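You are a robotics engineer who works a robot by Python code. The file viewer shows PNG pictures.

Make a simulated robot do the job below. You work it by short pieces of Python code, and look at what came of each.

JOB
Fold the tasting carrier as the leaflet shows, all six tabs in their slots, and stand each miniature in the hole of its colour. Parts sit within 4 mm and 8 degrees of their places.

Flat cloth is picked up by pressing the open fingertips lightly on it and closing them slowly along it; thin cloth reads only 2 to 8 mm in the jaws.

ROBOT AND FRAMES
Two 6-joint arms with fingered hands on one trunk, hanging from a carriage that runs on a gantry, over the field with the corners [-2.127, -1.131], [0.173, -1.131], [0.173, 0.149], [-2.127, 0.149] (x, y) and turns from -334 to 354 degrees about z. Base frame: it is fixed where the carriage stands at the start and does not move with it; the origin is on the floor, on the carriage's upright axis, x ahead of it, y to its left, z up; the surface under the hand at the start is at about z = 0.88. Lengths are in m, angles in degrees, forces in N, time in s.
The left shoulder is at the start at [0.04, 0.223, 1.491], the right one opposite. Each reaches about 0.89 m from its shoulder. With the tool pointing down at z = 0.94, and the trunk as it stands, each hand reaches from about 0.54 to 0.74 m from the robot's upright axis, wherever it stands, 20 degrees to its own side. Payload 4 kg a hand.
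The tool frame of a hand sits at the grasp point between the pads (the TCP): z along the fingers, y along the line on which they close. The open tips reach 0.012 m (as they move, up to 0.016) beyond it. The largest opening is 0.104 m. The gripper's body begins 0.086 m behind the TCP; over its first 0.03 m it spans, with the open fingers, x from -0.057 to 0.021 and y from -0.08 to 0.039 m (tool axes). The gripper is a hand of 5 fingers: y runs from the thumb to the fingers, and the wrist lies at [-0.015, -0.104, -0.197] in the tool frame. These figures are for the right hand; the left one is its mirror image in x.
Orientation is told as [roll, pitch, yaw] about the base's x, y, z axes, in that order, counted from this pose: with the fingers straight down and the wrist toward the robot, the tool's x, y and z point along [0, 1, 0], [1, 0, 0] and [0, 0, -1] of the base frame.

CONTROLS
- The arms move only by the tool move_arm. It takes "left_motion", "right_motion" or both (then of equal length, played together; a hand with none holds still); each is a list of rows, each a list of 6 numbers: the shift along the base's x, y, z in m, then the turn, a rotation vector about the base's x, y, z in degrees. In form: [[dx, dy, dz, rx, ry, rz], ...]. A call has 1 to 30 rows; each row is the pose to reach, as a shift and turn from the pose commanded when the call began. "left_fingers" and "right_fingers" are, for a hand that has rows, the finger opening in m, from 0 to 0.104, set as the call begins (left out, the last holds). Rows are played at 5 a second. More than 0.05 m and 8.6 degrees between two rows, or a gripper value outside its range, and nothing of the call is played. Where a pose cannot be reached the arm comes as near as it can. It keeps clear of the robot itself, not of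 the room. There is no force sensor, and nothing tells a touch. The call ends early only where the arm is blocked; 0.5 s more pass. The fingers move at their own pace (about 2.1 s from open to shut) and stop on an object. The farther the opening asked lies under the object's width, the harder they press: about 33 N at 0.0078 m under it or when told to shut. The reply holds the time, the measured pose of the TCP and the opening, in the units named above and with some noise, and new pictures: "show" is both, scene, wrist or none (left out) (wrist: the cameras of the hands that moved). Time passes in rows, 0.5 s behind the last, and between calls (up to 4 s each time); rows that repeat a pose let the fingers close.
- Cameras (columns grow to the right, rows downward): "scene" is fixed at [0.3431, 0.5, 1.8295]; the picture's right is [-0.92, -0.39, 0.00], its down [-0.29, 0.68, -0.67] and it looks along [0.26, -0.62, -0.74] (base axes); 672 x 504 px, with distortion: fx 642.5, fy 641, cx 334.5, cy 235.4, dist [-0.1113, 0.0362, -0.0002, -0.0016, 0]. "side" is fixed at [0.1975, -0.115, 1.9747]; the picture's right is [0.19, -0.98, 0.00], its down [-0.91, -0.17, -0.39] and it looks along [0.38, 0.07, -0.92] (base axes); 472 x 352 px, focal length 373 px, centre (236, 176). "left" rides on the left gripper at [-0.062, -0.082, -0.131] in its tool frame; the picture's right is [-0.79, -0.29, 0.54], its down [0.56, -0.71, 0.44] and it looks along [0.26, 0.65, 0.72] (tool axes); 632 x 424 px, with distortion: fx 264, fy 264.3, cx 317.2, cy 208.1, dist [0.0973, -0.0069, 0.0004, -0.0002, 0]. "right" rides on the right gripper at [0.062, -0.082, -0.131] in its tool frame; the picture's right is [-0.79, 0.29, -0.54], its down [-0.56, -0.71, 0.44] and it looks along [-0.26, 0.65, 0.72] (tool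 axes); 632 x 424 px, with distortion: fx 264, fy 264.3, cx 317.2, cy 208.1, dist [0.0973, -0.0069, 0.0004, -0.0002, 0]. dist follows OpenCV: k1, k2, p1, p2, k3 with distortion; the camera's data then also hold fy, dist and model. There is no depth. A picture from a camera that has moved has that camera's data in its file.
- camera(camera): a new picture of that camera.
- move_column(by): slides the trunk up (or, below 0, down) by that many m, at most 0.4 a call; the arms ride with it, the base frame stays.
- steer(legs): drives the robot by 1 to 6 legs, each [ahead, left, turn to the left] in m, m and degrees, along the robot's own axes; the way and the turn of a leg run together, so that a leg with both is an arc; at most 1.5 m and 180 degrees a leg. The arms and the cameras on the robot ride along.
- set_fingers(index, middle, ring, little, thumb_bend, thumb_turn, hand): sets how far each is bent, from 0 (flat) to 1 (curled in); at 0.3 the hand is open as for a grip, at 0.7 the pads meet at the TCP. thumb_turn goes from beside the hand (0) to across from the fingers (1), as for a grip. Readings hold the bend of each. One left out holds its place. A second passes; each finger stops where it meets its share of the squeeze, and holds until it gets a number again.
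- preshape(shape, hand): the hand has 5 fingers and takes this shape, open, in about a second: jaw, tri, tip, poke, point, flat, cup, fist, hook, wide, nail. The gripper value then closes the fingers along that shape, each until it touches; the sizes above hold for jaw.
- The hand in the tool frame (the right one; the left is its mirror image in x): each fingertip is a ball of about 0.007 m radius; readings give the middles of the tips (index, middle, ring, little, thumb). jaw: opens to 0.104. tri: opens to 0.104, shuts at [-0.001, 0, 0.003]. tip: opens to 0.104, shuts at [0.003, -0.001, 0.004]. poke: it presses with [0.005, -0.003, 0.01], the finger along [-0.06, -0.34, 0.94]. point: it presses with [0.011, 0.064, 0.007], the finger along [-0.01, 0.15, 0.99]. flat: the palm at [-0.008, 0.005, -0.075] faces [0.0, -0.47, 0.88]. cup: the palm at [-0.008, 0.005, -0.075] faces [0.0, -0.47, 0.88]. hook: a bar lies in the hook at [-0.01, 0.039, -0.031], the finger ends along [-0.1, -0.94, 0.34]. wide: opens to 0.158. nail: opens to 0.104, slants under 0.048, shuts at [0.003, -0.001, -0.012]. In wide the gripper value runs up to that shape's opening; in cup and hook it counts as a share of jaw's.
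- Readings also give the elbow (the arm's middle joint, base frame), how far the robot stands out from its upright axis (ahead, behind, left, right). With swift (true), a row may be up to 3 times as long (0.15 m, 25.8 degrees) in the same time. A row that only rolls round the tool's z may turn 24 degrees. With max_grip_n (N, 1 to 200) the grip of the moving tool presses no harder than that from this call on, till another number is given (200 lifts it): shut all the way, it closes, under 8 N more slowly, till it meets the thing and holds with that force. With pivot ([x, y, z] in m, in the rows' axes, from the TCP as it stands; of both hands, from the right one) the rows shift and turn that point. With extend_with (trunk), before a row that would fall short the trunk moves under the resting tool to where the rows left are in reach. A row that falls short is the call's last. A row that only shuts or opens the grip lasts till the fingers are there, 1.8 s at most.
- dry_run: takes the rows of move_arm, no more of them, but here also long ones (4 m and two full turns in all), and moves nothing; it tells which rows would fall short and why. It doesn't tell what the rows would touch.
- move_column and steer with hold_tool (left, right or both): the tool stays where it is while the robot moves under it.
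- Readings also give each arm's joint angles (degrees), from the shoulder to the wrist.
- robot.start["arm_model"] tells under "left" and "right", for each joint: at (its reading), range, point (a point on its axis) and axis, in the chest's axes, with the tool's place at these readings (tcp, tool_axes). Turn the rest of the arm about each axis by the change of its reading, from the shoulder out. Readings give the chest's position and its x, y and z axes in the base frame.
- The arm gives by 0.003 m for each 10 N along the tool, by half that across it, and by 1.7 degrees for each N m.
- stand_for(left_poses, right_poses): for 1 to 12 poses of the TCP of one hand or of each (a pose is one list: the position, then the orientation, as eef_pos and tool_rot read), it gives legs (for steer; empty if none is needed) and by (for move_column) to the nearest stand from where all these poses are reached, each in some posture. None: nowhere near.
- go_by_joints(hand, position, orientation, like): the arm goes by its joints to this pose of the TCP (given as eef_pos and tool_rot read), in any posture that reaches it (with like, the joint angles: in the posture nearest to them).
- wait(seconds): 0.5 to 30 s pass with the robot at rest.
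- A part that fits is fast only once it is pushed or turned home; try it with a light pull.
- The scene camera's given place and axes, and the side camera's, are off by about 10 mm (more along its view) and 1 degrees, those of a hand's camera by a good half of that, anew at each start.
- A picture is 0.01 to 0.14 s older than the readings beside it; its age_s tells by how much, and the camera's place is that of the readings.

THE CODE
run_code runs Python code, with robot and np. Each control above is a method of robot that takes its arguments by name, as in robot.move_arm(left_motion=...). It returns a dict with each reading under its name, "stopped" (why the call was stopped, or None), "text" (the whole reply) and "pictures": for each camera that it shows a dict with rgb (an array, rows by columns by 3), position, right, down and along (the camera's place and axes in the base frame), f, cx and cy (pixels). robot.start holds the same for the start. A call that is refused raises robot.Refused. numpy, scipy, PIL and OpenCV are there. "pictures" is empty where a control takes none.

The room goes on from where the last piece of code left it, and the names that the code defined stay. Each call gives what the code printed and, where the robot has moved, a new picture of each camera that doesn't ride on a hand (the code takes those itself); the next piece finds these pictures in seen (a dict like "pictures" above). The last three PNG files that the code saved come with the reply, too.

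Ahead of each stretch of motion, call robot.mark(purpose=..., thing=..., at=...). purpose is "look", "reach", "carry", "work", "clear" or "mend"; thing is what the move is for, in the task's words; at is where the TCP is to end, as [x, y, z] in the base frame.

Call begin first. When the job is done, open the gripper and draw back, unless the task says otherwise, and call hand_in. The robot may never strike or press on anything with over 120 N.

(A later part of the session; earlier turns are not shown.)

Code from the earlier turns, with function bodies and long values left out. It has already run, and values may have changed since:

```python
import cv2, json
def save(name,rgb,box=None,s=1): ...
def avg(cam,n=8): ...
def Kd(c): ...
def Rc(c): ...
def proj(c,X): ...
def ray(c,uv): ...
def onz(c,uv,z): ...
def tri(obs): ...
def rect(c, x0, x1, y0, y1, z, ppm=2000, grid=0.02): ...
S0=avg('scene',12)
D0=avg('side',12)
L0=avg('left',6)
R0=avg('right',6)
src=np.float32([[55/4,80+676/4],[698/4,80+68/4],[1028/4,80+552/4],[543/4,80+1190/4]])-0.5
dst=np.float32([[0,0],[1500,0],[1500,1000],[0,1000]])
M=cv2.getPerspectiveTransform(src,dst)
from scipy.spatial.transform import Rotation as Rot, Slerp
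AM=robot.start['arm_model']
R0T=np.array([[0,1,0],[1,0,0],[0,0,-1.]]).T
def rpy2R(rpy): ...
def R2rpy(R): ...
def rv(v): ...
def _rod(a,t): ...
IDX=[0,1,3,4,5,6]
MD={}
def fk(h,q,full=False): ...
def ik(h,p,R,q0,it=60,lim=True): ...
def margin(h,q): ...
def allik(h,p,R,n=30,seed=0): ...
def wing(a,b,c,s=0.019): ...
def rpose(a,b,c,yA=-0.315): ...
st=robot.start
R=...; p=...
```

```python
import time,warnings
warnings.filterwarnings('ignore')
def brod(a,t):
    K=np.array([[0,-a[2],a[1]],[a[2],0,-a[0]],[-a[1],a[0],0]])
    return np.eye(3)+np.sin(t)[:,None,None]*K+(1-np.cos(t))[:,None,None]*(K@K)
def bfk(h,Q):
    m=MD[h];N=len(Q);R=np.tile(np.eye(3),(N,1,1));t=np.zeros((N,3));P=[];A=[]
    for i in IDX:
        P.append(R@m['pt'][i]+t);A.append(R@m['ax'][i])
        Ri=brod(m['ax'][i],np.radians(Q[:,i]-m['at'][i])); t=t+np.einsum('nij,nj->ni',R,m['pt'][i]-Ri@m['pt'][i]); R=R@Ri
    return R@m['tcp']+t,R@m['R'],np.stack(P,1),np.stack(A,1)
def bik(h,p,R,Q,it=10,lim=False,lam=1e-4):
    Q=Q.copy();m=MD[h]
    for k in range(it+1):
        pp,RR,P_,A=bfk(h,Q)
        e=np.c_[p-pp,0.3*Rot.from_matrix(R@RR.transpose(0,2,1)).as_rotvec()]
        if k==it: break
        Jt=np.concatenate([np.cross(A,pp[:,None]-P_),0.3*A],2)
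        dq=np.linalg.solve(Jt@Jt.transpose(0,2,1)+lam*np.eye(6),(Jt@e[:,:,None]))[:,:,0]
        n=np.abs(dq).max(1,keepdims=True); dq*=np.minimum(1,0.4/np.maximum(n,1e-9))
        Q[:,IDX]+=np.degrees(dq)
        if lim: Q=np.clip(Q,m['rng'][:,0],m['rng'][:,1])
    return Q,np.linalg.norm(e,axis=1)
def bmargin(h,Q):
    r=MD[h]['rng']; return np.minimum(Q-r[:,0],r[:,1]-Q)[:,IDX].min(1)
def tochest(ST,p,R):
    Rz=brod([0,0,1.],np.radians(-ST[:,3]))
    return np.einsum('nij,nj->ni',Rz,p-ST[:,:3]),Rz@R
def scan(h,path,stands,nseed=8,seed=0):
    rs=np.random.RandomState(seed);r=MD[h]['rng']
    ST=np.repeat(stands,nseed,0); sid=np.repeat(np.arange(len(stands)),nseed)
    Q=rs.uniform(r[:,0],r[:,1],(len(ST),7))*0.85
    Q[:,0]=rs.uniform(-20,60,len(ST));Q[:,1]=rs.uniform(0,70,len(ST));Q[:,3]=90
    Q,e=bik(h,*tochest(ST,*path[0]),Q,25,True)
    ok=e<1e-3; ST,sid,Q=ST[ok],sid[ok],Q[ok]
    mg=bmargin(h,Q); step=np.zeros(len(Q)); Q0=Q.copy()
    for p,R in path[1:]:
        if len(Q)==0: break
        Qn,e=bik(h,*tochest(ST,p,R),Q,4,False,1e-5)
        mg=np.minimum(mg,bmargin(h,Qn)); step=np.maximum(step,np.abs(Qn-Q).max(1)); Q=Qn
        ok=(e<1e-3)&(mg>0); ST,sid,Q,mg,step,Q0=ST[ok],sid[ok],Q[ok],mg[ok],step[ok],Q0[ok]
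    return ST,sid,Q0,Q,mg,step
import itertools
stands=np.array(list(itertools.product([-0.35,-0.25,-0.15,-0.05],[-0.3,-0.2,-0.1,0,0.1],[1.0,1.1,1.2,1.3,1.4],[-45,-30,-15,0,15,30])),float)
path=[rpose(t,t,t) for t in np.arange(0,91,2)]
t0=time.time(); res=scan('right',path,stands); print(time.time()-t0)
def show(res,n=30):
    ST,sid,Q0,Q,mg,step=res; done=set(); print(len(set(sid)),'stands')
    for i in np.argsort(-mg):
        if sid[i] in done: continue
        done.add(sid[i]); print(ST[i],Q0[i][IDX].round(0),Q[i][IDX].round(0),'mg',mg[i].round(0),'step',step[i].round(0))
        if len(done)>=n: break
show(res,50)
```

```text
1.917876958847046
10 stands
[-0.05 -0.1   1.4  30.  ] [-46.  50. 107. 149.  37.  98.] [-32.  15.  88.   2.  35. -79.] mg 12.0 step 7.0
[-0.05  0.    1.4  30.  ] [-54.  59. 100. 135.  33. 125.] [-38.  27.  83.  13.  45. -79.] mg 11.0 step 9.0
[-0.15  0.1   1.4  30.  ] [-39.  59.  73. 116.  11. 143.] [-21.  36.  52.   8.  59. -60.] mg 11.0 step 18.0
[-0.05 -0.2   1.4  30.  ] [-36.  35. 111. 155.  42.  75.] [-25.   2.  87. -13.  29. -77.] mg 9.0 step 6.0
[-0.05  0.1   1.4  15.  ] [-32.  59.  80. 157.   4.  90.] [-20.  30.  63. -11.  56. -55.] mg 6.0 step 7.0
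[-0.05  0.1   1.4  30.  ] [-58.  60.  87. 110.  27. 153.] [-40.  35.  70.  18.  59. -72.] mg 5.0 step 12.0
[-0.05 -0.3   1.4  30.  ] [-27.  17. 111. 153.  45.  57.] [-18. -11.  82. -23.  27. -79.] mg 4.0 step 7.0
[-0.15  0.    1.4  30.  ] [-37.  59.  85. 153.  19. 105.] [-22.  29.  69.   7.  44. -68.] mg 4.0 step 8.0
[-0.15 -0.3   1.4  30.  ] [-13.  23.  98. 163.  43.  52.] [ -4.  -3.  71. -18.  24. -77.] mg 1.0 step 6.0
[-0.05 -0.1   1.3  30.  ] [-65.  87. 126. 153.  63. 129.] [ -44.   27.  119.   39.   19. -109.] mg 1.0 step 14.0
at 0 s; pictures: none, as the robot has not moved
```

```python
def rpose(a,b,c,beta=0,yA=-0.315):
    u,z=wing(a,b,c)
    Rs=np.array([[0,-1,0],[0,0,-1],[1,0,0.]]).T
    return np.array([0.455,yA-u,0.882+z]),rv([-(a+b+c),0,0])@rv([0,0,beta])@Rs
stands=np.array(list(itertools.product([-0.2,-0.1,0,0.1,0.17],[-0.3,-0.2,-0.1,0,0.1],[1.3,1.4,1.5,1.6],[-15,0,15,30,45])),float)
# hold poses: fingertips at the base, tool pitched forward by 'tilt', yawed
holds=[(yaw,tilt) for yaw in (-90,-60,-30,0) for tilt in (0,20,40)]
def hpose(yaw,tilt,P=(0.53,-0.195,0.885)):
    R=rv([0,0,yaw])@rv([0,-tilt,0])@R0T
    return np.array(P)-R@np.array([0,0.04,0.004]),R
HM=np.zeros((len(stands),len(holds)))
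for j,(yw,tl) in enumerate(holds):
    ST,sid,Q0,Q,mg,step=scan('left',[hpose(yw,tl)],stands,5)
    np.maximum.at(HM[:,j],sid,mg)
for beta in (-30,-15,0,15,30):
    path=[rpose(t,t,t,beta) for t in np.arange(0,91,2)]
    ST,sid,Q0,Q,mg,step=scan('right',path,stands)
    sc=np.minimum(mg,HM[sid].max(1)); done=set(); print('beta',beta,len(set(sid)))
    for i in np.argsort(-sc):
        if sid[i] in done: continue
        done.add(sid[i]); print('  ',ST[i],Q0[i][IDX].round(0),Q[i][IDX].round(0),'mg',mg[i].round(0),'step',step[i].round(0),[(holds[j],int(HM[sid[i],j])) for j in np.argsort(-HM[sid[i]])[:3]])
        if len(done)>=6: break
```

```text
beta -30 47
   [ 0.  -0.1  1.4  0. ] [-14.   9. 102. 152.  46.  47.] [ -14.    9.   90. -100.   40.   25.] mg 11.0 step 10.0 [((-90, 20), 15), ((-60, 40), 12), ((-60, 20), 11)]
   [-0.1 -0.2  1.3 15. ] [ -6.  10. 114. 151.  72.  49.] [  -6.   17.  104. -129.   38.   72.] mg 10.0 step 12.0 [((-60, 40), 10), ((-60, 20), 9), ((-60, 0), 5)]
   [ 0.1 -0.1  1.4  0. ] [-30.  10. 114. 148.  44.  54.] [-31.  10. 101. -93.  36.  16.] mg 8.0 step 11.0 [((-90, 20), 13), ((-90, 40), 12), ((-60, 20), 8)]
   [ 0.  -0.2  1.4 15. ] [-21.   3. 110. 138.  55.  61.] [ -23.    6.   97. -106.   25.   32.] mg 7.0 step 13.0 [((-60, 40), 12), ((-60, 20), 10), ((-90, 0), 7)]
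   [ 0.17 -0.1   1.4  15.  ] [-51.  15. 122. 133.  50.  84.] [-54.   8. 108. -59.  23. -18.] mg 12.0 step 8.0 [((-90, 40), 7), ((-60, 40), 2), ((-90, 20), 1)]
   [ 0.1 -0.1  1.4 15. ] [-40.  19. 119. 142.  54.  78.] [-44.  14. 105. -68.  20.  -1.] mg 16.0 step 9.0 [((-90, 40), 6), ((-90, 20), 3), ((-60, 40), 2)]
beta -15 57
   [ 0.17 -0.1   1.4  15.  ] [-56.  23. 121. 132.  38.  85.] [-52.   2. 101. -39.  35. -51.] mg 10.0 step 7.0 [((-90, 40), 7), ((-60, 40), 2), ((-90, 20), 1)]
   [ 0.1 -0.1  1.4 15. ] [-46.  28. 118. 144.  42.  78.] [-43.   6.  99. -42.  30. -42.] mg 15.0 step 7.0 [((-90, 40), 6), ((-90, 20), 3), ((-60, 40), 2)]
   [ 0.17 -0.1   1.4   0.  ] [-44.  22. 118. 152.  29.  57.] [-42.   2.  97. -63.  41. -32.] mg 6.0 step 12.0 [((-90, 40), 15), ((-90, 20), 12), ((-60, 40), 9)]
   [ 0.1 -0.2  1.5 15. ] [-33.   2.  97. 123.  28.  75.] [-29.  -9.  73. -43.  38. -59.] mg 5.0 step 7.0 [((-60, 40), 13), ((-90, 20), 7), ((-30, 40), 6)]
   [-0.2 -0.3  1.3 15. ] [  9.   3.  96. 155.  59.  35.] [   9.   -3.   76. -112.   23.   25.] mg 5.0 step 13.0 [((-30, 20), 12), ((-30, 40), 8), ((-90, 40), 0)]
   [ 0.1 -0.1  1.5 15. ] [-36.  17.  96. 129.  27.  85.] [-32.   3.  74. -34.  41. -56.] mg 9.0 step 6.0 [((-60, 40), 4), ((-60, 20), 3), ((-90, 0), 0)]
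beta 0 49
   [ 0.1 -0.1  1.4 15. ] [-50.  38. 116. 144.  29.  80.] [-39.   3.  89. -29.  45. -66.] mg 11.0 step 8.0 [((-90, 40), 6), ((-90, 20), 3), ((-60, 40), 2)]
   [ 0.17 -0.1   1.4  15.  ] [-60.  32. 120. 127.  27.  90.] [-47.  -0.  90. -29.  51. -71.] mg 6.0 step 8.0 [((-90, 40), 7), ((-60, 40), 2), ((-90, 20), 1)]
   [ 0.17 -0.1   1.5  15.  ] [-47.  17.  98. 102.  14. 105.] [-33.  -0.  60. -25.  65. -79.] mg 8.0 step 11.0 [((-60, 40), 6), ((-90, 20), 6), ((-60, 20), 2)]
   [0.17 0.   1.5  0.  ] [-35.  31.  88. 129.  -1.  83.] [-24.  10.  52. -35.  71. -67.] mg 7.0 step 8.0 [((-90, 20), 5), ((-60, 40), 1), ((-90, 40), 0)]
   [ 0.1 -0.1  1.5 15. ] [-39.  23.  95. 127.  14.  85.] [-26.   2.  59. -25.  60. -75.] mg 13.0 step 7.0 [((-60, 40), 4), ((-60, 20), 3), ((-90, 0), 0)]
   [0.1 0.  1.3 0. ] [-50.  75. 124. 156.  33.  95.] [-38.  21. 104. -38.  40. -42.] mg 4.0 step 11.0 [((-90, 40), 4), ((-90, 0), 0), ((-90, 20), 0)]
beta 15 11
   [ 0.1 -0.1  1.4 15. ] [-53.  46. 114. 137.  17.  87.] [-33.   2.  76. -24.  63. -81.] mg 5.0 step 10.0 [((-90, 40), 6), ((-90, 20), 3), ((-60, 40), 2)]
   [ 0.  -0.2  1.4 30. ] [-47.  41. 114. 148.  29.  80.] [-26.  -2.  77. -11.  52. -92.] mg 6.0 step 8.0 [((-60, 20), 0), ((-90, 0), 0), ((-90, 40), 0)]
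   [-0.1 -0.3  1.4 45. ] [-40.  41. 111. 154.  40.  84.] [ -17.    2.   75.   11.   44. -107.] mg 4.0 step 7.0 [((-90, 0), 0), ((-90, 20), 0), ((-90, 40), 0)]
   [ 0.  -0.3  1.4 45. ] [-50.  29. 119. 140.  41.  83.] [ -27.   -8.   81.    3.   49. -108.] mg 4.0 step 8.0 [((-90, 0), 0), ((-90, 20), 0), ((-90, 40), 0)]
   [-0.1 -0.2  1.4 45. ] [-53.  53. 108. 140.  38. 110.] [ -26.   11.   78.   18.   50. -103.] mg 3.0 step 8.0 [((-90, 0), 0), ((-90, 20), 0), ((-90, 40), 0)]
   [ 0.  -0.2  1.4 45. ] [-62.  40. 117. 128.  40. 109.] [ -35.    2.   83.   10.   54. -105.] mg 4.0 step 9.0 [((-90, 0), 0), ((-90, 20), 0), ((-90, 40), 0)]
beta 30 1
   [ 0.  -0.3  1.4 45. ] [-54.  37. 118. 137.  29.  87.] [ -18.   -5.   62.    0.   70. -115.] mg 2.0 step 10.0 [((-90, 0), 0), ((-90, 20), 0), ((-90, 40), 0)]
at 0 s; pictures: none, as the robot has not moved
```

```python
from scipy import ndimage as ndi
def patch(c,P,half,ppm=4000,e1=(1,0,0),e2=(0,1,0)):
    n1=int(half[0]*ppm);n2=int(half[1]*ppm)
    a=np.arange(-n1,n1+1)/ppm;b=np.arange(-n2,n2+1)/ppm
    A,B=np.meshgrid(a,b,indexing='ij')
    X=np.array(P)+A[...,None]*np.array(e1)+B[...,None]*np.array(e2)
    uv=proj(c,X.reshape(-1,3)).astype(np.float32)
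    ins=(uv[:,0].min()>0)&(uv[:,1].min()>0)&(uv[:,0].max()<c['rgb'].shape[1]-1)&(uv[:,1].max()<c['rgb'].shape[0]-1)
    im=cv2.remap(np.asarray(c['rgb'],np.float32),uv[:,0].reshape(A.shape),uv[:,1].reshape(A.shape),cv2.INTER_CUBIC)
    return im,X,ins
def blob(c,P,kind):
    P=np.array(P,float)
    for it in range(3):
        half=(0.026,0.026) if kind=='h' else (0.019,0.010)
        im,X,ins=patch(c,P,half)
        if not ins: return None
        g=im[...,2]; w=np.percentile(g,80); lo=np.median(g[g<w-0.5*(w-g.min())])
        if kind=='h': lo=np.median(g[g.shape[0]//2-20:g.shape[0]//2+20,g.shape[1]//2-20:g.shape[1]//2+20])
        m=g<(w+lo)/2
        lab,n=ndi.label(m)
        if n==0: return None
        sz=ndi.sum(m,lab,range(1,n+1)); mm=ndi.binary_fill_holes(lab==(1+np.argmax(sz)))
        P=X[mm].mean(0)
    area=mm.sum()/4000**2
    return proj(c,P)[0],P,area,np.ptp(X[mm],axis=0)[:2]
# blank-frame features (x across, y along), rough
FE={'hLf':(0.0375,0.142),'hLn':(-0.0375,0.142),'hRf':(0.0375,-0.142),'hRn':(-0.0375,-0.142),
    'sLf':(0.05,0.016),'sLm':(0,0.016),'sLn':(-0.05,0.016),'sRf':(0.05,-0.016),'sRm':(0,-0.016),'sRn':(-0.05,-0.016)}
def fpos(k,B,z): 
    return np.r_[np.array(B[:2])+rv([0,0,B[2]])[:2,:2]@np.array(FE[k]),z]
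OB={}
for nm,c,B in (('S0',S0,(0.583,-0.242,-1)),('D0',D0,(0.58,-0.232,-1.5)),('R0',R0,(0.583,-0.246,-1.8))):
    OB[nm]={}
    for k in FE:
        r=blob(c,fpos(k,B,0.88),k[0])
        if r is not None:
            OB[nm][k]=r[0]; print(nm,k,r[0].round(2),r[1],round(np.sqrt(r[2]*4/np.pi),4),r[3])
save('a.png',S0['rgb'],None,2); save('b.png',D0['rgb'],None,3)
```

```text
S0 hLf [321.62 319.15] [ 0.6225 -0.1018  0.88  ] 0.0358 [0.0358 0.0363]
S0 hLn [360.29 333.1 ] [ 0.5477 -0.1008  0.88  ] 0.036 [0.036  0.0363]
S0 hRf [379.02 216.16] [ 0.617  -0.3834  0.88  ] 0.0357 [0.036  0.0365]
S0 hRn [413.59 226.75] [ 0.5419 -0.3827  0.88  ] 0.0357 [0.036 0.036]
S0 sLf [343.27 267.99] [ 0.6321 -0.2268  0.88  ] 0.0124 [0.0257 0.006 ]
S0 sLm [367.2  276.08] [ 0.5828 -0.2261  0.88  ] 0.0117 [0.026  0.0053]
S0 sLn [391.69 284.17] [ 0.5335 -0.2257  0.88  ] 0.0116 [0.0257 0.0055]
S0 sRf [349.96 256.33] [ 0.6313 -0.2591  0.88  ] 0.0125 [0.026  0.0057]
S0 sRm [373.74 264.15] [ 0.5817 -0.2585  0.88  ] 0.0127 [0.0262 0.0057]
S0 sRn [397.66 272.03] [ 0.5328 -0.2578  0.88  ] 0.0128 [0.0262 0.0057]
D0 hLf [253.13 186.8 ] [ 0.6224 -0.0891  0.88  ] 0.0362 [0.0378 0.036 ]
D0 hLn [248.35 209.62] [ 0.5458 -0.0874  0.88  ] 0.0358 [0.036  0.0365]
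D0 hRf [344.71 205.58] [ 0.6139 -0.3764  0.88  ] 0.0359 [0.0365 0.0365]
D0 hRn [342.13 229.31] [ 0.5375 -0.3745  0.88  ] 0.036 [0.0367 0.0373]
D0 sLf [293.91 191.68] [ 0.63  -0.217  0.88 ] 0.0132 [0.0272 0.0068]
D0 sLm [291.39 206.61] [ 0.58   -0.2157  0.88  ] 0.0126 [0.026 0.006]
D0 sLn [288.86 222.12] [ 0.5298 -0.2146  0.88  ] 0.0135 [0.0282 0.007 ]
D0 sRf [304.31 193.46] [ 0.6302 -0.2497  0.88  ] 0.0131 [0.0272 0.0063]
D0 sRm [301.95 208.7 ] [ 0.5794 -0.2484  0.88  ] 0.0131 [0.0265 0.007 ]
D0 sRn [299.58 224.39] [ 0.5288 -0.2472  0.88  ] 0.0126 [0.0255 0.007 ]
R0 hLf [ 56.55 106.78] [ 0.627  -0.1025  0.88  ] 0.0366 [0.0373 0.0365]
R0 hRf [235.07 221.78] [ 0.6161 -0.3914  0.88  ] 0.0358 [0.0363 0.0363]
R0 hRn [209.08 256.85] [ 0.5394 -0.3885  0.88  ] 0.036 [0.0365 0.0358]
R0 sLf [152.88 160.48] [ 0.6341 -0.2312  0.88  ] 0.0133 [0.0267 0.006 ]
R0 sLm [127.59 179.52] [ 0.5835 -0.2295  0.88  ] 0.0125 [0.0262 0.0053]
R0 sLn [ 96.9  202.15] [ 0.533  -0.2277  0.88  ] 0.0125 [0.026  0.0055]
R0 sRf [172.17 173.14] [ 0.6328 -0.264   0.88  ] 0.0135 [0.027 0.006]
R0 sRm [149.35 192.76] [ 0.5823 -0.2624  0.88  ] 0.0126 [0.0262 0.0055]
R0 sRn [121.8  215.97] [ 0.5319 -0.2606  0.88  ] 0.0127 [0.0258 0.0057]
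at 0 s; pictures: a.png, b.png
```

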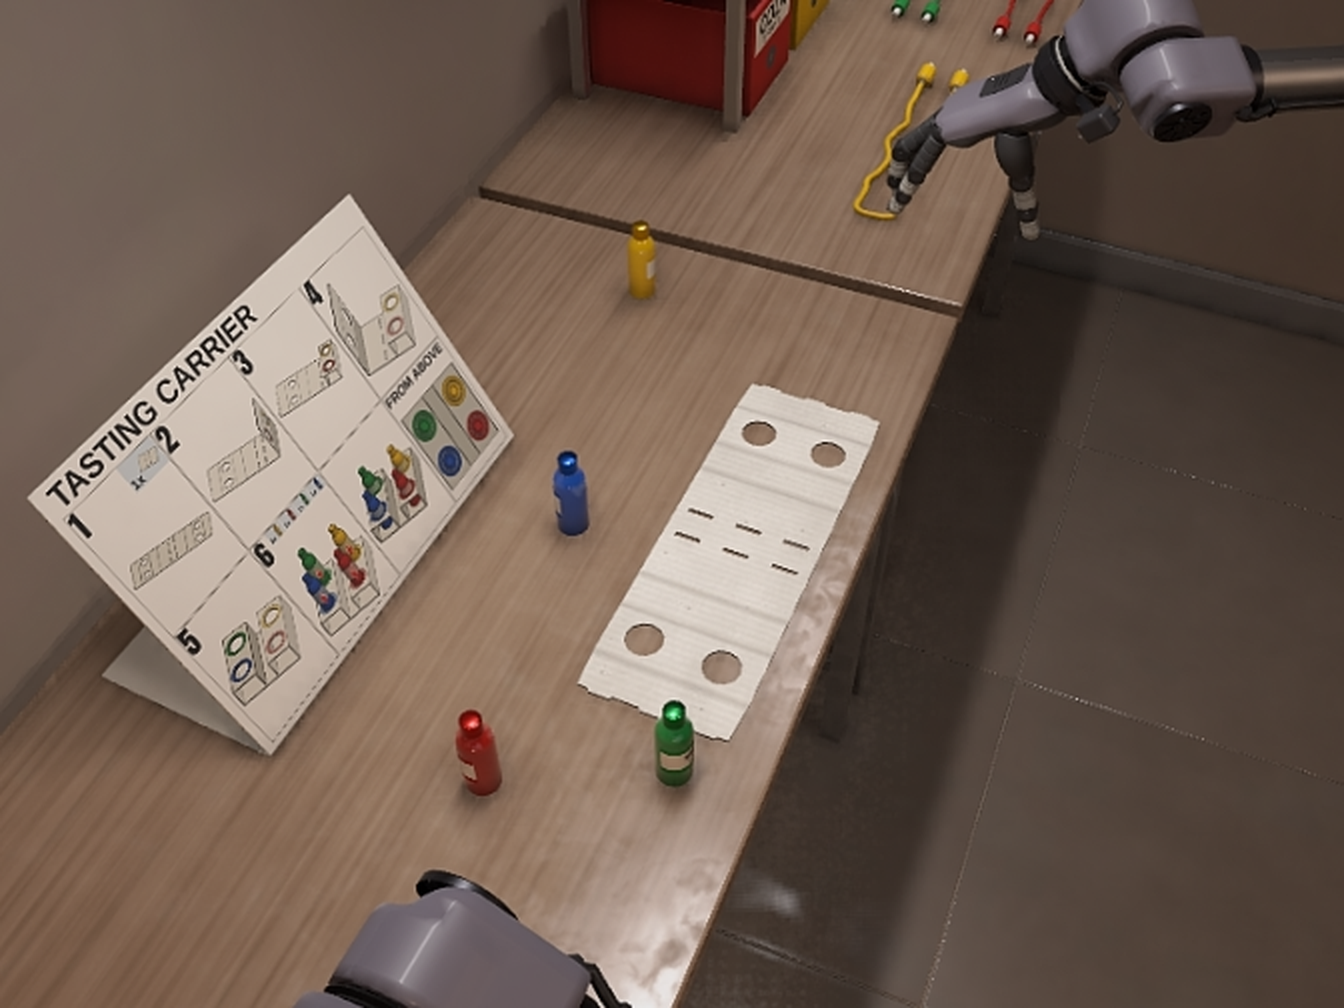

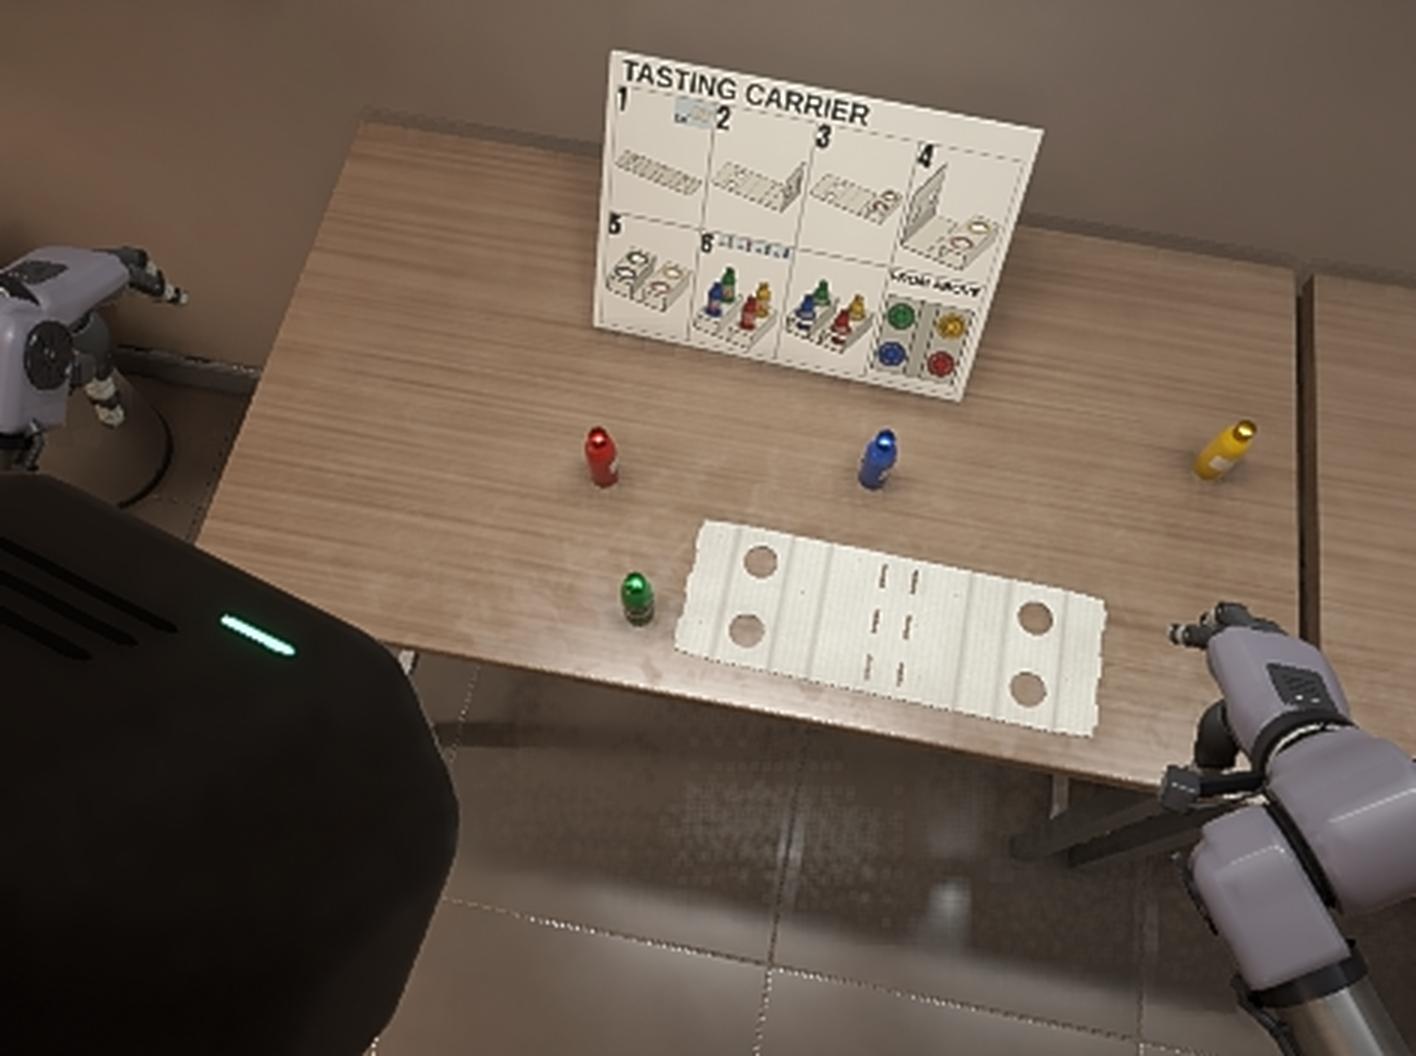

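```python
stands=np.array(list(itertools.product([0,0.05,0.1,0.15],[-0.16,-0.12,-0.08,-0.04],[1.32,1.36,1.4,1.44],[-10,-5,0,5,10])),float)
holds=[(yaw,tilt) for yaw in (-90,-70,-50) for tilt in (0,12,25)]
def hpose(yaw,tilt,P):
    R=rv([0,0,yaw])@rv([0,-tilt,0])@R0T
    return np.array(P)-R@np.array([0,0.058,0.004]),R
HM=np.zeros((len(stands),len(holds)))
for j,(yw,tl) in enumerate(holds):
    ST,sid,Q0,Q,mg,step=scan('left',[hpose(yw,tl,(x,-0.19,0.889)) for x in (0.595,0.56,0.53)],stands,5)
    np.maximum.at(HM[:,j],sid,mg)
def rpose(a,b,c,beta=0,yA=-0.315):
    u,z=wing(a,b,c)
    Rs=np.array([[0,-1,0],[0,0,-1],[1,0,0.]]).T
    return np.array([0.447,yA-u,0.882+z]),rv([-(a+b+c),0,0])@rv([0,0,beta])@Rs
for beta in (-30,-22,-15):
    path=[rpose(t,t,t,beta) for t in np.arange(0,91,2)]
    ST,sid,Q0,Q,mg,step=scan('right',path,stands)
    for nm,cols in (('any',list(range(9))),('tilt0',[0,3,6])):
      sc=np.minimum(mg,HM[sid][:,cols].max(1)); done=set(); print('beta',beta,nm,len(set(sid)))
      for i in np.argsort(-sc):
        if sid[i] in done: continue
        done.add(sid[i]); print('  ',ST[i],Q0[i][IDX].round(0),Q[i][IDX].round(0),'mg',mg[i].round(0),'step',step[i].round(0),HM[sid[i]].astype(int))
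        if len(done)>=5: break
```

```text
beta -30 any 203
   [ 0.05 -0.08  1.44  0.  ] [-21.  11. 101. 148.  39.  56.] [-22.  10.  87. -87.  38.   9.] mg 13.0 step 10.0 [10  3  0  4 11 13  0  6  8]
   [ 0.1  -0.08  1.44  0.  ] [-29.  12. 106. 145.  38.  60.] [-30.  10.  92. -83.  37.   3.] mg 13.0 step 10.0 [ 7 12 13  2 10 12  0  4  6]
   [ 0.15 -0.08  1.44  0.  ] [-36.  12. 110. 140.  36.  66.] [-38.   9.  95. -77.  36.  -4.] mg 12.0 step 10.0 [ 4 11 15  0  8 12  0  2  4]
   [ 0.1  -0.08  1.4   5.  ] [-35.  18. 116. 147.  47.  66.] [-37.  15. 102. -81.  30.   9.] mg 14.0 step 9.0 [ 1  7 11  0  4  8  0  0  0]
   [ 0.1  -0.04  1.44 -5.  ] [-25.  16. 102. 153.  35.  55.] [-26.  13.  89. -82.  42.   4.] mg 11.0 step 11.0 [ 6 12 15  0  9 11  0  2  4]
beta -30 tilt0 203
   [ 0.05 -0.08  1.44 -5.  ] [-18.   8.  98. 151.  36.  48.] [-18.   7.  85. -93.  43.  10.] mg 11.0 step 11.0 [13 17  0  7 15 17  0 10 11]
   [ 0.05 -0.08  1.44  0.  ] [-21.  11. 101. 148.  39.  56.] [-22.  10.  87. -87.  38.   9.] mg 13.0 step 10.0 [10  3  0  4 11 13  0  6  8]
   [ 0.   -0.12  1.44  0.  ] [-14.   4.  96. 145.  40.  51.] [-14.   4.  82. -96.  38.  13.] mg 9.0 step 10.0 [ 0  0  0 11 16 11  0 12 13]
   [ 0.05 -0.08  1.4  -5.  ] [-20.   9. 107. 155.  42.  44.] [-20.   9.  94. -99.  43.  21.] mg 9.0 step 11.0 [12 17 17  5 15 17  0  9 10]
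   [ 0.   -0.12  1.44  5.  ] [-17.   8.  98. 144.  43.  58.] [-18.   7.  85. -91.  34.  13.] mg 12.0 step 9.0 [ 0  0  0  8  1  0  0  8 10]
beta -22 any 164
   [ 0.1  -0.08  1.44  0.  ] [-31.  17. 105. 152.  31.  56.] [-31.   7.  88. -70.  38. -17.] mg 12.0 step 10.0 [ 7 12 13  2 10 12  0  4  6]
   [ 0.15 -0.08  1.44  0.  ] [-38.  17. 109. 145.  30.  62.] [-38.   6.  91. -65.  39. -23.] mg 12.0 step 10.0 [ 4 11 15  0  8 12  0  2  4]
   [ 0.1  -0.08  1.4   5.  ] [-37.  23. 116. 151.  41.  64.] [-37.  10.  99. -67.  32. -13.] mg 13.0 step 9.0 [ 1  7 11  0  4  8  0  0  0]
   [ 0.1  -0.12  1.44 10.  ] [-37.  14. 110. 140.  38.  69.] [-37.   3.  92. -61.  31. -26.] mg 12.0 step 8.0 [ 3  9  0  0  7 10  0  2  5]
   [ 0.15 -0.08  1.4   5.  ] [-45.  23. 119. 144.  39.  70.] [-45.   9. 102. -61.  33. -22.] mg 13.0 step 9.0 [ 0  0 10  0  0  0  0  0  0]
beta -22 tilt0 164
   [ 0.   -0.12  1.44  0.  ] [-16.   9.  96. 155.  34.  43.] [-15.   2.  79. -82.  38.  -7.] mg 9.0 step 10.0 [ 0  0  0 11 16 11  0 12 13]
   [ 0.   -0.12  1.44  5.  ] [-19.  12.  98. 152.  37.  52.] [-19.   4.  81. -76.  34. -10.] mg 12.0 step 9.0 [ 0  0  0  8  1  0  0  8 10]
   [ 0.05 -0.12  1.44  0.  ] [-23.   9. 102. 152.  33.  47.] [-23.   1.  84. -80.  38. -11.] mg 8.0 step 10.0 [13  7  0  0 16 17  0 11 12]
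   [ 0.05 -0.12  1.4   5.  ] [-29.  15. 112. 153.  42.  53.] [-29.   5.  95. -80.  32.  -3.] mg 9.0 step 9.0 [ 8 13  0  3 11 14  0  6  8]
   [ 0.05 -0.08  1.44  0.  ] [-23.  16. 100. 156.  32.  50.] [-23.   7.  84. -74.  38. -12.] mg 8.0 step 10.0 [10  3  0  4 11 13  0  6  8]
beta -15 any 115
   [ 0.15 -0.08  1.44  0.  ] [-40.  22. 108. 150.  24.  59.] [-37.   4.  87. -57.  44. -37.] mg 12.0 step 10.0 [ 4 11 15  0  8 12  0  2  4]
   [ 0.15 -0.08  1.44  5.  ] [-43.  23. 110. 142.  27.  71.] [-40.   5.  89. -49.  41. -43.] mg 14.0 step 9.0 [ 0  7 11  0  5  9  0  0  2]
   [ 0.1  -0.12  1.44 10.  ] [-39.  18. 110. 143.  32.  67.] [-36.   1.  88. -50.  36. -42.] mg 11.0 step 8.0 [ 3  9  0  0  7 10  0  2  5]
   [ 0.15 -0.08  1.4   5.  ] [-47.  27. 118. 146.  33.  70.] [-44.   6.  98. -52.  38. -37.] mg 12.0 step 9.0 [ 0  0 10  0  0  0  0  0  0]
   [ 0.15 -0.04  1.4   0.  ] [-43.  34. 115. 153.  30.  67.] [-41.  12.  96. -52.  40. -33.] mg 11.0 step 9.0 [0 5 9 0 1 5 0 0 0]
beta -15 tilt0 115
   [ 0.1  -0.12  1.44  5.  ] [-36.  16. 108. 149.  29.  57.] [-33.  -0.  86. -59.  39. -37.] mg 9.0 step 9.0 [ 7 13  8  4 11 14  0  6  8]
   [ 0.05 -0.16  1.44 10.  ] [-31.  12. 106. 147.  34.  56.] [-28.  -3.  84. -59.  33. -37.] mg 8.0 step 9.0 [ 0  0  0  6 12 13  0  8 10]
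   [ 0.1  -0.12  1.44  0.  ] [-32.  14. 105. 156.  26.  45.] [-30.  -1.  84. -66.  42. -32.] mg 7.0 step 11.0 [11 17 19  7 15 17  0 10 11]
   [ 0.1  -0.12  1.4   5.  ] [-38.  20. 116. 154.  35.  55.] [-36.   1.  95. -64.  36. -28.] mg 7.0 step 10.0 [ 6 12 15  1 10 13  0  4  7]
   [ 0.1  -0.08  1.44  0.  ] [-32.  21. 104. 159.  25.  50.] [-30.   5.  84. -60.  42. -32.] mg 5.0 step 10.0 [ 7 12 13  2 10 12  0  4  6]
at 0 s; pictures: none, as the robot has not moved
```

```python
rs=[robot.camera(camera='right') for i in range(6)]
print(rs[0].keys()); 
for r in rs: print(r.get('time'),r.get('right_eef_pos'),r.get('right_tool_rot'),r['pictures']['right']['position'],r['pictures']['right']['along'])
pts={'lfTL':((28/2,496/2),(612/3,50/3)),'lfTR':((349/2,194/2),(1044/3,130/3)),'lfBR':((514/2,436/2),(961/3,402/3)),'lfBL':((271/2,755/2),(594/3,326/3)),
'red':((470/2,719/2),(597/3,436/3)),'green':((673/2,710/2),(635/3,582/3)),'blue':((568/2,459/2),(885/3,438/3)),'yellow':((641/2,228/2),(1246/3,429/3))}
for k,(a,b) in pts.items(): print(k,tri([(S0,np.array(a)-.5),(D0,np.array(b)-.5)]))
```

```text
dict_keys(['stopped', 'text', 'taken', 'pictures'])
None None None [ 0.3679 -0.3712  1.312 ] [ 0.6467 -0.257  -0.7183]
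None None None [ 0.3679 -0.3712  1.312 ] [ 0.6467 -0.257  -0.7183]
None None None [ 0.3679 -0.3712  1.312 ] [ 0.6467 -0.257  -0.7183]
None None None [ 0.3679 -0.3712  1.312 ] [ 0.6467 -0.257  -0.7183]
None None None [ 0.3679 -0.3712  1.312 ] [ 0.6467 -0.257  -0.7183]
None None None [ 0.3679 -0.3712  1.312 ] [ 0.6467 -0.257  -0.7183]
lfTL (array([1.0007, 0.1334, 1.1585]), [np.float64(0.005248870962278083), np.float64(0.005248870962278199)])
lfTR (array([ 0.9971, -0.2841,  1.1425]), [np.float64(0.0038868352175806882), np.float64(0.003886835217581002)])
lfBR (array([ 0.8437, -0.2739,  0.8906]), [np.float64(0.001526567553107446), np.float64(0.0015265675531074426)])
lfBL (array([0.8518, 0.1412, 0.908 ]), [np.float64(0.0028661231826123865), np.float64(0.002866123182612384)])
red (array([0.6795, 0.089 , 0.9941]), [np.float64(0.000641223690003125), np.float64(0.0006412236900030885)])
green (array([0.5409, 0.0202, 0.99  ]), [np.float64(0.0028568582176653912), np.float64(0.0028568582176654333)])
blue (array([ 0.735 , -0.1904,  0.9831]), [np.float64(0.00039398003987171313), np.float64(0.0003939800398719824)])
yellow (array([ 0.8219, -0.5497,  0.967 ]), [np.float64(0.0005359625161301091), np.float64(0.0005359625161302497)])
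at 0 s; pictures: none, as the robot has not moved
```

```python
LAST=dict(robot.start); VIEWS={'R0':('right',R0),'L0':('left',L0),'S0':('scene',S0),'D0':('side',D0)}
CMD={}
def upd(r):
    global LAST
    LAST=r; return r
def meas(h,r=None):
    r=r or LAST
    return np.array(r[h+'_eef_pos']),rpy2R(r[h+'_tool_rot'])
def brief(r=None,hs=('left','right')):
    r=r or LAST
    print('t',r['time'],'stopped',r['stopped'],'chest',r['chest position'],r['robot x, y, heading'])
    for h in hs:
        s=''
        if h in CMD:
            p,R=meas(h,r); s=' err mm %s deg %s'%(((p-CMD[h][0])*1000).round(1),np.degrees(Rot.from_matrix(R@CMD[h][1].T).as_rotvec()).round(1))
        print(' ',h,r[h+'_eef_pos'],r[h+'_tool_rot'],'open',r[h+'_opening'],'q',r[h+'_joint angles'],s)
robot.mark(purpose='reach',thing='tasting carrier',at=[0.68,0.32,1.12])
r=upd(robot.steer(legs=[[0.09,-0.10,0]])); print(r['text'])
VIEWS['R1']=('right',avg('right',4)); VIEWS['L1']=('left',avg('left',4))
r=upd(robot.move_column(by=-0.05)); brief()
VIEWS['R2']=('right',avg('right',4)); VIEWS['L2']=('left',avg('left',4))
save('a.png',np.hstack([VIEWS['L2'][1]['rgb'],VIEWS['R2'][1]['rgb']]))
```

```text
time: 1.5
left_eef_pos: [0.6816, 0.3237, 1.1698]
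left_tool_rot: [-0.1, 0.0, -0.1]
left_opening: 0.1036
left_shape: jaw
left_bend: [0.3, 0.3, 0.3, 0.3, 0.3, 0.98]
left_fingertips: [[-0.0108, 0.0576, 0.0021], [0.0106, 0.0592, 0.0033], [0.0311, 0.059, 0.0007], [0.0548, 0.0548, -0.018], [0.0, -0.0592, 0.0018]]
left_joint angles: [27.1, 26.1, 0.0, 94.5, 25.9, -84.2, 2.0]
left_elbow: [0.2978, 0.2738, 1.2301]
right_eef_pos: [0.5383, -0.5337, 1.1829]
right_tool_rot: [0.0, 0.0, -0.1]
right_opening: 0.1035
right_shape: jaw
right_bend: [0.3, 0.3, 0.3, 0.3, 0.3, 0.98]
right_fingertips: [[0.0112, 0.0577, 0.0024], [-0.0102, 0.0584, 0.0044], [-0.0314, 0.0583, 0.0005], [-0.0551, 0.0544, -0.0176], [0.0004, -0.0586, 0.0022]]
right_joint angles: [-13.3, 68.7, 0.0, 125.6, 43.1, -60.6, 38.5]
right_elbow: [0.1285, -0.6438, 1.3636]
trunk travel left (down, up): [-0.664, 0.136]
robot x, y, heading: [0.0863, -0.1052, -0.2]
stands out: [0.669, 0.094, 0.487, 0.623]
chest position: [0.0891, -0.0998, 1.4903]
chest axes: [[1.0, -0.0019, 0.0001], [0.0019, 1.0, -0.0001], [-0.0001, 0.0001, 1.0]]
t 2.7 stopped None chest [0.0892, -0.0995, 1.4407] [0.0867, -0.1056, -0.2]
  left [0.6814, 0.3237, 1.1199] [-0.1, 0.0, -0.1] open 0.1036 q [27.2, 26.1, 0.0, 94.4, 25.8, -84.1, 2.0] 
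  right [0.5383, -0.5325, 1.1312] [0.0, 0.0, -0.1] open 0.1035 q [-13.4, 69.0, 0.0, 125.7, 43.1, -60.5, 38.7]
at 3 s; pictures: scene, side, a.png
```

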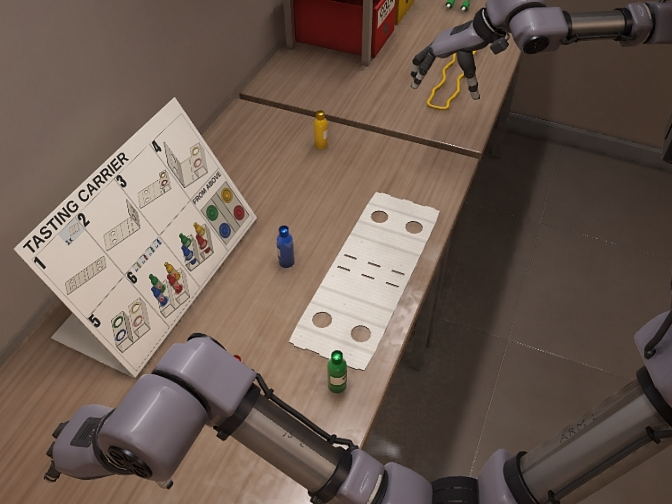

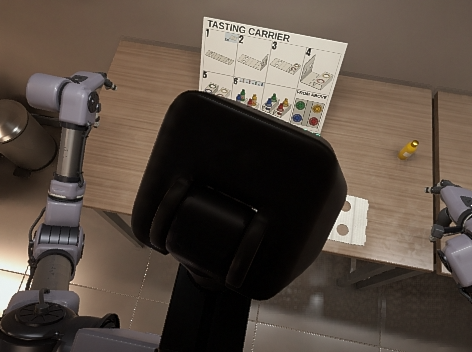

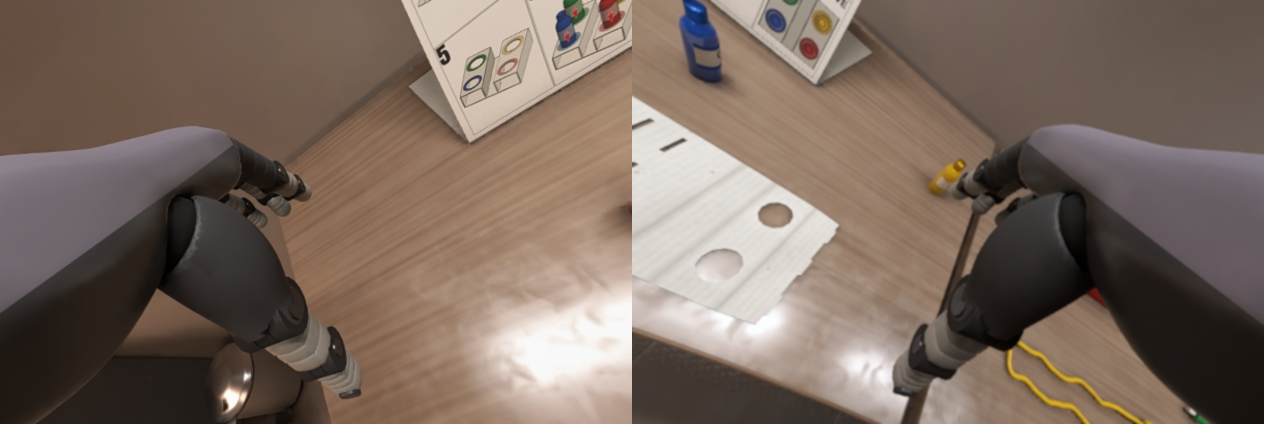

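```python
from scipy.interpolate import CubicSpline, PchipInterpolator
from scipy.spatial.transform import RotationSpline
def chest(r=None):
    r=r or LAST
    u,s,vt=np.linalg.svd(np.array(r['chest axes'],float).T)
    return np.array(r['chest position']),u@vt
def sync(h,r=None): CMD[h]=meas(h,r)
def rows_of(h,poses):
    p0,R0_=CMD[h]
    return [np.r_[p-p0,np.degrees(Rot.from_matrix(R@R0_.T).as_rotvec())].tolist() for p,R in poses]
def spline(wps,n=None,vmax=0.04,wmax=7.0,ease=True):
    P=np.array([w[0] for w in wps]);Rs=Rot.from_matrix(np.array([w[1] for w in wps]))
    d=np.maximum(np.linalg.norm(np.diff(P,axis=0),axis=1)/vmax,np.degrees((Rs[1:]*Rs[:-1].inv()).magnitude())/wmax)
    s=np.r_[0,np.cumsum(np.maximum(d,1e-3))]
    f=PchipInterpolator(s,P); g=Slerp(s,Rs)
    ss=np.linspace(0,s[-1],400); PP=f(ss);RR=g(ss)
    L=np.r_[0,np.cumsum(np.maximum(np.linalg.norm(np.diff(PP,axis=0),axis=1)/vmax,np.degrees((RR[1:]*RR[:-1].inv()).magnitude())/wmax)+1e-9)]
    if n is None: n=int(np.ceil(L[-1]))+(2 if ease and L[-1]>1.5 else 0)
    n=max(n,1)
    w=np.ones(n)
    if ease and n>=4: w[0]=w[-1]=0.4; w[1]=w[-2]=0.8
    t=np.interp(np.cumsum(w)/w.sum()*L[-1],L,ss); t=np.clip(t,0,s[-1])
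    return [(f(x),g(x).as_matrix()) for x in t]
def check(h,poses,q=None,verbose=True):
    cp,cR=chest(); q=np.array(LAST[h+'_joint angles']) if q is None else q; Q=[];E=[]
    for p,R in poses:
        q,e=ik(h,cR.T@(p-cp),cR.T@R,q,lim=False);Q.append(q);E.append(e)
    Q=np.array(Q)
    if verbose: print(h,'n',len(poses),'min margin',np.min([margin(h,q) for q in Q],0).round(0),'max step',np.abs(np.diff(Q,axis=0)).max().round(1) if len(Q)>1 else 0,'err',round(max(E),4),'end',Q[-1].round(0))
    return Q
def dry(**hp):
    r=robot.dry_run(**{h+'_motion':rows_of(h,ps) for h,ps in hp.items()}); print('dry:',r['text'][:900]); return r
def play(left=None,right=None,lf=None,rf=None,quiet=False,**kw):
    a={};hp={h:ps for h,ps in (('left',left),('right',right)) if ps is not None}
    n=max(len(v) for v in hp.values())
    for h,ps in hp.items():
        ps=list(ps)+[ps[-1]]*(n-len(ps)); a[h+'_motion']=rows_of(h,ps)
    if lf is not None: a['left_fingers']=lf
    if rf is not None: a['right_fingers']=rf
    r=upd(robot.move_arm(**a,**kw))
    for h,ps in hp.items(): CMD[h]=(np.array(ps[-1][0]),np.array(ps[-1][1]))
    if r['stopped']: print('STOPPED',r['stopped'],r['text'][:600])
    if not quiet: brief(r)
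    return r
def go(h,*wps,**kw): return spline([CMD[h]]+list(wps),**kw)
def shot(name,h,n=4):
    VIEWS[name]=(h,avg(h,n)); return VIEWS[name][1]
def Y(yaw,tilt=0): return rv([0,0,yaw])@rv([0,-tilt,0])@R0T
sync('left');sync('right')
pa=go('left',(np.array([0.60,-0.03,1.09]),Y(-60)))
check('left',pa); dry(left=pa)
pb=spline([pa[-1],(np.array([0.59,-0.135,1.0]),Y(-80)),(np.array([0.59,-0.135,0.90]),Y(-85)),(np.array([0.525,-0.135,0.89]),Y(-85))]); check('left',pb,check('left',pa,verbose=False)[-1])
```

```text
left n 12 min margin [ 89.   2.  35. 137.   9. 122.] max step 5.9 err 0.0 end [  23.  -21.    0.  105.   10. -106.  -50.]
dry: left hand would fall short: row 10, 11, 12 (row 10: the arm would meet the robot's body; short by 0.015 m and 2.0 degrees; another posture of the arm reaches the last pose; with extend_with the robot looks for a place from which the rows are in reach)
left fingertips at the last pose, as now bent (base frame): [[0.62, -0.085, 1.087], [0.638, -0.076, 1.086], [0.657, -0.065, 1.091], [0.675, -0.05, 1.109], [0.571, 0.021, 1.088]]
left n 10 min margin [ 77.  -8.  41. 151.  10.  91.] max step 7.5 err 0.0 end [ 11. -28.   0.  78.  10. -84. -81.]
at 3 s; pictures: scene, side
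```

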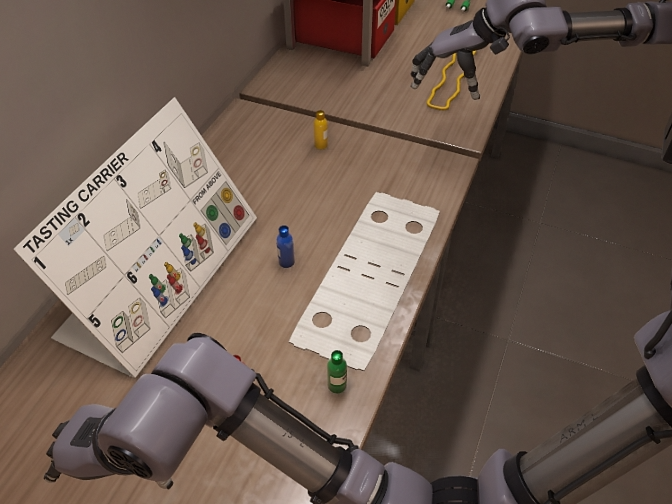

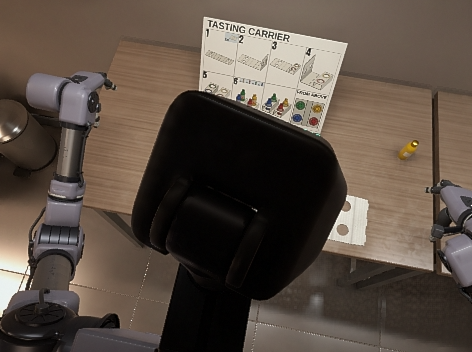

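```python
cp,cR=chest()
def sols(h,p,R,n=30):
    cp,cR=chest(); rs=np.random.RandomState(1);r=MD[h]['rng']
    Q=rs.uniform(r[:,0],r[:,1],(n*3,7))*0.9
    Q,e=bik(h,np.tile(cR.T@(p-cp),(len(Q),1)),np.tile(cR.T@R,(len(Q),1,1)),Q,50,True)
    out=[]
    for q,ee in zip(Q,e):
        if ee<1e-3 and not any(np.abs(q-o).max()<3 for o in out): out.append(q)
    return out
for yaw in (-100,-85,-70,-55):
  for tilt in (0,15,30):
    for x in (0.595,0.53):
        p,R=hpose(yaw,tilt,(x,-0.19,0.889))
        print(yaw,tilt,x,[q[IDX].round(0).tolist() for q in sols('left',p,R)])
print([q[IDX].round(0).tolist() for q in sols('right',*rpose(0,0,0,-22))])
```

```text
-100 0 0.595 [[35.0, -21.0, 46.0, 20.0, -82.0, -91.0], [37.0, -10.0, 33.0, -150.0, 75.0, 77.0]]
-100 0 0.53 [[20.0, -11.0, 59.0, -154.0, 85.0, 81.0]]
-100 15 0.595 [[43.0, -14.0, 28.0, 43.0, -77.0, -103.0]]
-100 15 0.53 [[22.0, -17.0, 63.0, 36.0, -89.0, -95.0], [23.0, -7.0, 44.0, -134.0, 80.0, 70.0]]
-100 30 0.595 []
-100 30 0.53 [[28.0, -10.0, 44.0, 58.0, -85.0, -107.0], [34.0, -5.0, 12.0, -115.0, 77.0, 48.0]]
-85 0 0.595 [[25.0, -10.0, 52.0, -152.0, 73.0, 92.0], [24.0, -23.0, 62.0, 15.0, -80.0, -78.0]]
-85 0 0.53 [[12.0, -12.0, 71.0, -155.0, 79.0, 93.0]]
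-85 15 0.595 [[26.0, -6.0, 40.0, -129.0, 68.0, 76.0], [24.0, -16.0, 60.0, 38.0, -76.0, -86.0]]
-85 15 0.53 [[12.0, -7.0, 61.0, -133.0, 73.0, 81.0], [10.0, -19.0, 78.0, 33.0, -82.0, -85.0]]
-85 30 0.595 [[35.0, -5.0, 10.0, -105.0, 66.0, 50.0], [29.0, -9.0, 44.0, 62.0, -73.0, -102.0]]
-85 30 0.53 [[13.0, -11.0, 68.0, 57.0, -78.0, -95.0], [15.0, -5.0, 44.0, -111.0, 71.0, 63.0]]
-70 0 0.595 [[16.0, -12.0, 65.0, -156.0, 69.0, 106.0]]
-70 0 0.53 [[4.0, -14.0, 81.0, -159.0, 73.0, 105.0]]
-70 15 0.595 [[14.0, -8.0, 57.0, -132.0, 60.0, 90.0], [13.0, -19.0, 74.0, 31.0, -69.0, -76.0]]
-70 15 0.53 [[1.0, -23.0, 88.0, 27.0, -73.0, -78.0], [2.0, -9.0, 72.0, -135.0, 63.0, 92.0]]
-70 30 0.595 [[13.0, -12.0, 67.0, 57.0, -63.0, -89.0], [16.0, -7.0, 42.0, -105.0, 57.0, 65.0]]
-70 30 0.53 [[1.0, -14.0, 81.0, 54.0, -67.0, -88.0], [3.0, -7.0, 58.0, -109.0, 59.0, 70.0]]
-55 0 0.595 [[9.0, -15.0, 75.0, -163.0, 63.0, 120.0]]
-55 0 0.53 []
-55 15 0.595 [[5.0, -11.0, 68.0, -138.0, 49.0, 102.0]]
-55 15 0.53 [[-7.0, -13.0, 81.0, -140.0, 51.0, 101.0]]
-55 30 0.595 [[5.0, -11.0, 55.0, -105.0, 43.0, 71.0], [3.0, -17.0, 78.0, 50.0, -51.0, -82.0]]
-55 30 0.53 [[-8.0, -20.0, 89.0, 48.0, -54.0, -85.0], [-7.0, -12.0, 67.0, -108.0, 45.0, 71.0]]
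[[-28.0, -1.0, 87.0, -67.0, -19.0, -101.0], [-29.0, 13.0, 105.0, 151.0, 32.0, 52.0]]
at 3 s; pictures: none, as the robot has not moved
```

```python
def jpath(h,q0,q1,n=11):
    cp,cR=chest()
    for t in np.linspace(0,1,n):
        q=np.array(q0)*(1-t)+np.array(q1)*t; p,R,P_,A=fk(h,q,True)
        print('  %.1f tcp'%t,(cp+cR@p).round(3),'wrist',(cp+cR@P_[4]).round(3),'z',(cR@R[:,2]).round(2))
for z in (1.04,1.0):
    p,R=np.array([0.59,-0.135,z]),Y(-85)
    s=sols('left',p,R); print(z,[q.round(0).tolist() for q in s])
qh=[q for q in s if q[5]>0][0]
jpath('left',LAST['left_joint angles'],qh)
print(check('left',pa,verbose=False).round(0))
r=robot.dry_run(left_motion=rows_of('left',[(p,R)])); print(r['text'])
print(robot.stand_for(left_poses=[[0.59,-0.135,1.0,0,0,-85],[0.59,-0.135,0.89,0,0,-85],[0.525,-0.135,0.89,0,0,-85]])['text'])
```

```text
1.04 [[26.0, -14.0, 0.0, 78.0, -156.0, 97.0, 105.0]]
1.0 [[24.0, -13.0, 0.0, 73.0, -155.0, 91.0, 102.0]]
  0.0 tcp [0.683 0.324 1.121] wrist [0.579 0.339 1.318] z [ 0. -0. -1.]
  0.1 tcp [0.734 0.351 1.152] wrist [0.578 0.32  1.31 ] z [ 0.28  0.12 -0.95]
  0.2 tcp [0.768 0.359 1.203] wrist [0.579 0.295 1.303] z [ 0.52  0.27 -0.81]
  0.3 tcp [0.79  0.334 1.259] wrist [0.58  0.264 1.295] z [ 0.72  0.35 -0.6 ]
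  0.4 tcp [0.802 0.271 1.303] wrist [0.583 0.229 1.287] z [ 0.87  0.32 -0.38]
  0.5 tcp [0.806 0.177 1.319] wrist [0.587 0.19  1.277] z [ 0.96  0.16 -0.25]
  0.6 tcp [0.798 0.07  1.296] wrist [0.591 0.148 1.265] z [ 0.97 -0.06 -0.25]
  0.7 tcp [ 0.774 -0.029  1.235] wrist [0.594 0.103 1.251] z [ 0.87 -0.25 -0.41]
  0.8 tcp [ 0.73  -0.1    1.151] wrist [0.597 0.058 1.235] z [ 0.67 -0.33 -0.67]
  0.9 tcp [ 0.666 -0.135  1.065] wrist [0.597 0.014 1.217] z [ 0.36 -0.24 -0.9 ]
  1.0 tcp [ 0.59  -0.135  1.   ] wrist [ 0.596 -0.03   1.197] z [-0.  0. -1.]
[[  26.   25.    0.   96.   26.  -85.    1.]
 [  25.   23.    0.   99.   27.  -87.   -2.]
 [  24.   19.    0.  102.   27.  -89.   -6.]
 [  23.   16.    0.  105.   26.  -91.  -11.]
 [  23.   11.    0.  107.   25.  -94.  -15.]
 [  23.    6.    0.  108.   24.  -97.  -21.]
 [  23.    1.    0.  109.   22.  -99.  -26.]
 [  23.   -4.    0.  109.   20. -101.  -32.]
 [  23.  -10.    0.  108.   17. -103.  -38.]
 [  23.  -15.    0.  107.   14. -105.  -43.]
 [  23.  -19.    0.  106.   12. -106.  -48.]
 [  23.  -21.    0.  105.   10. -106.  -50.]]
left hand would fall short: row 1 (row 1: the arm would meet the robot's body; short by 0.152 m and 26.0 degrees; another posture of the arm reaches the last pose; with extend_with the robot looks for a place from which the rows are in reach)
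left fingertips at the last pose, as now bent (base frame): [[0.584, -0.193, 0.997], [0.605, -0.193, 0.996], [0.626, -0.191, 1.001], [0.65, -0.185, 1.019], [0.585, -0.076, 0.998]]
legs: [[0.0852, -0.0756, 0.0]]
by: 0.0
at 3 s; pictures: scene, side
```

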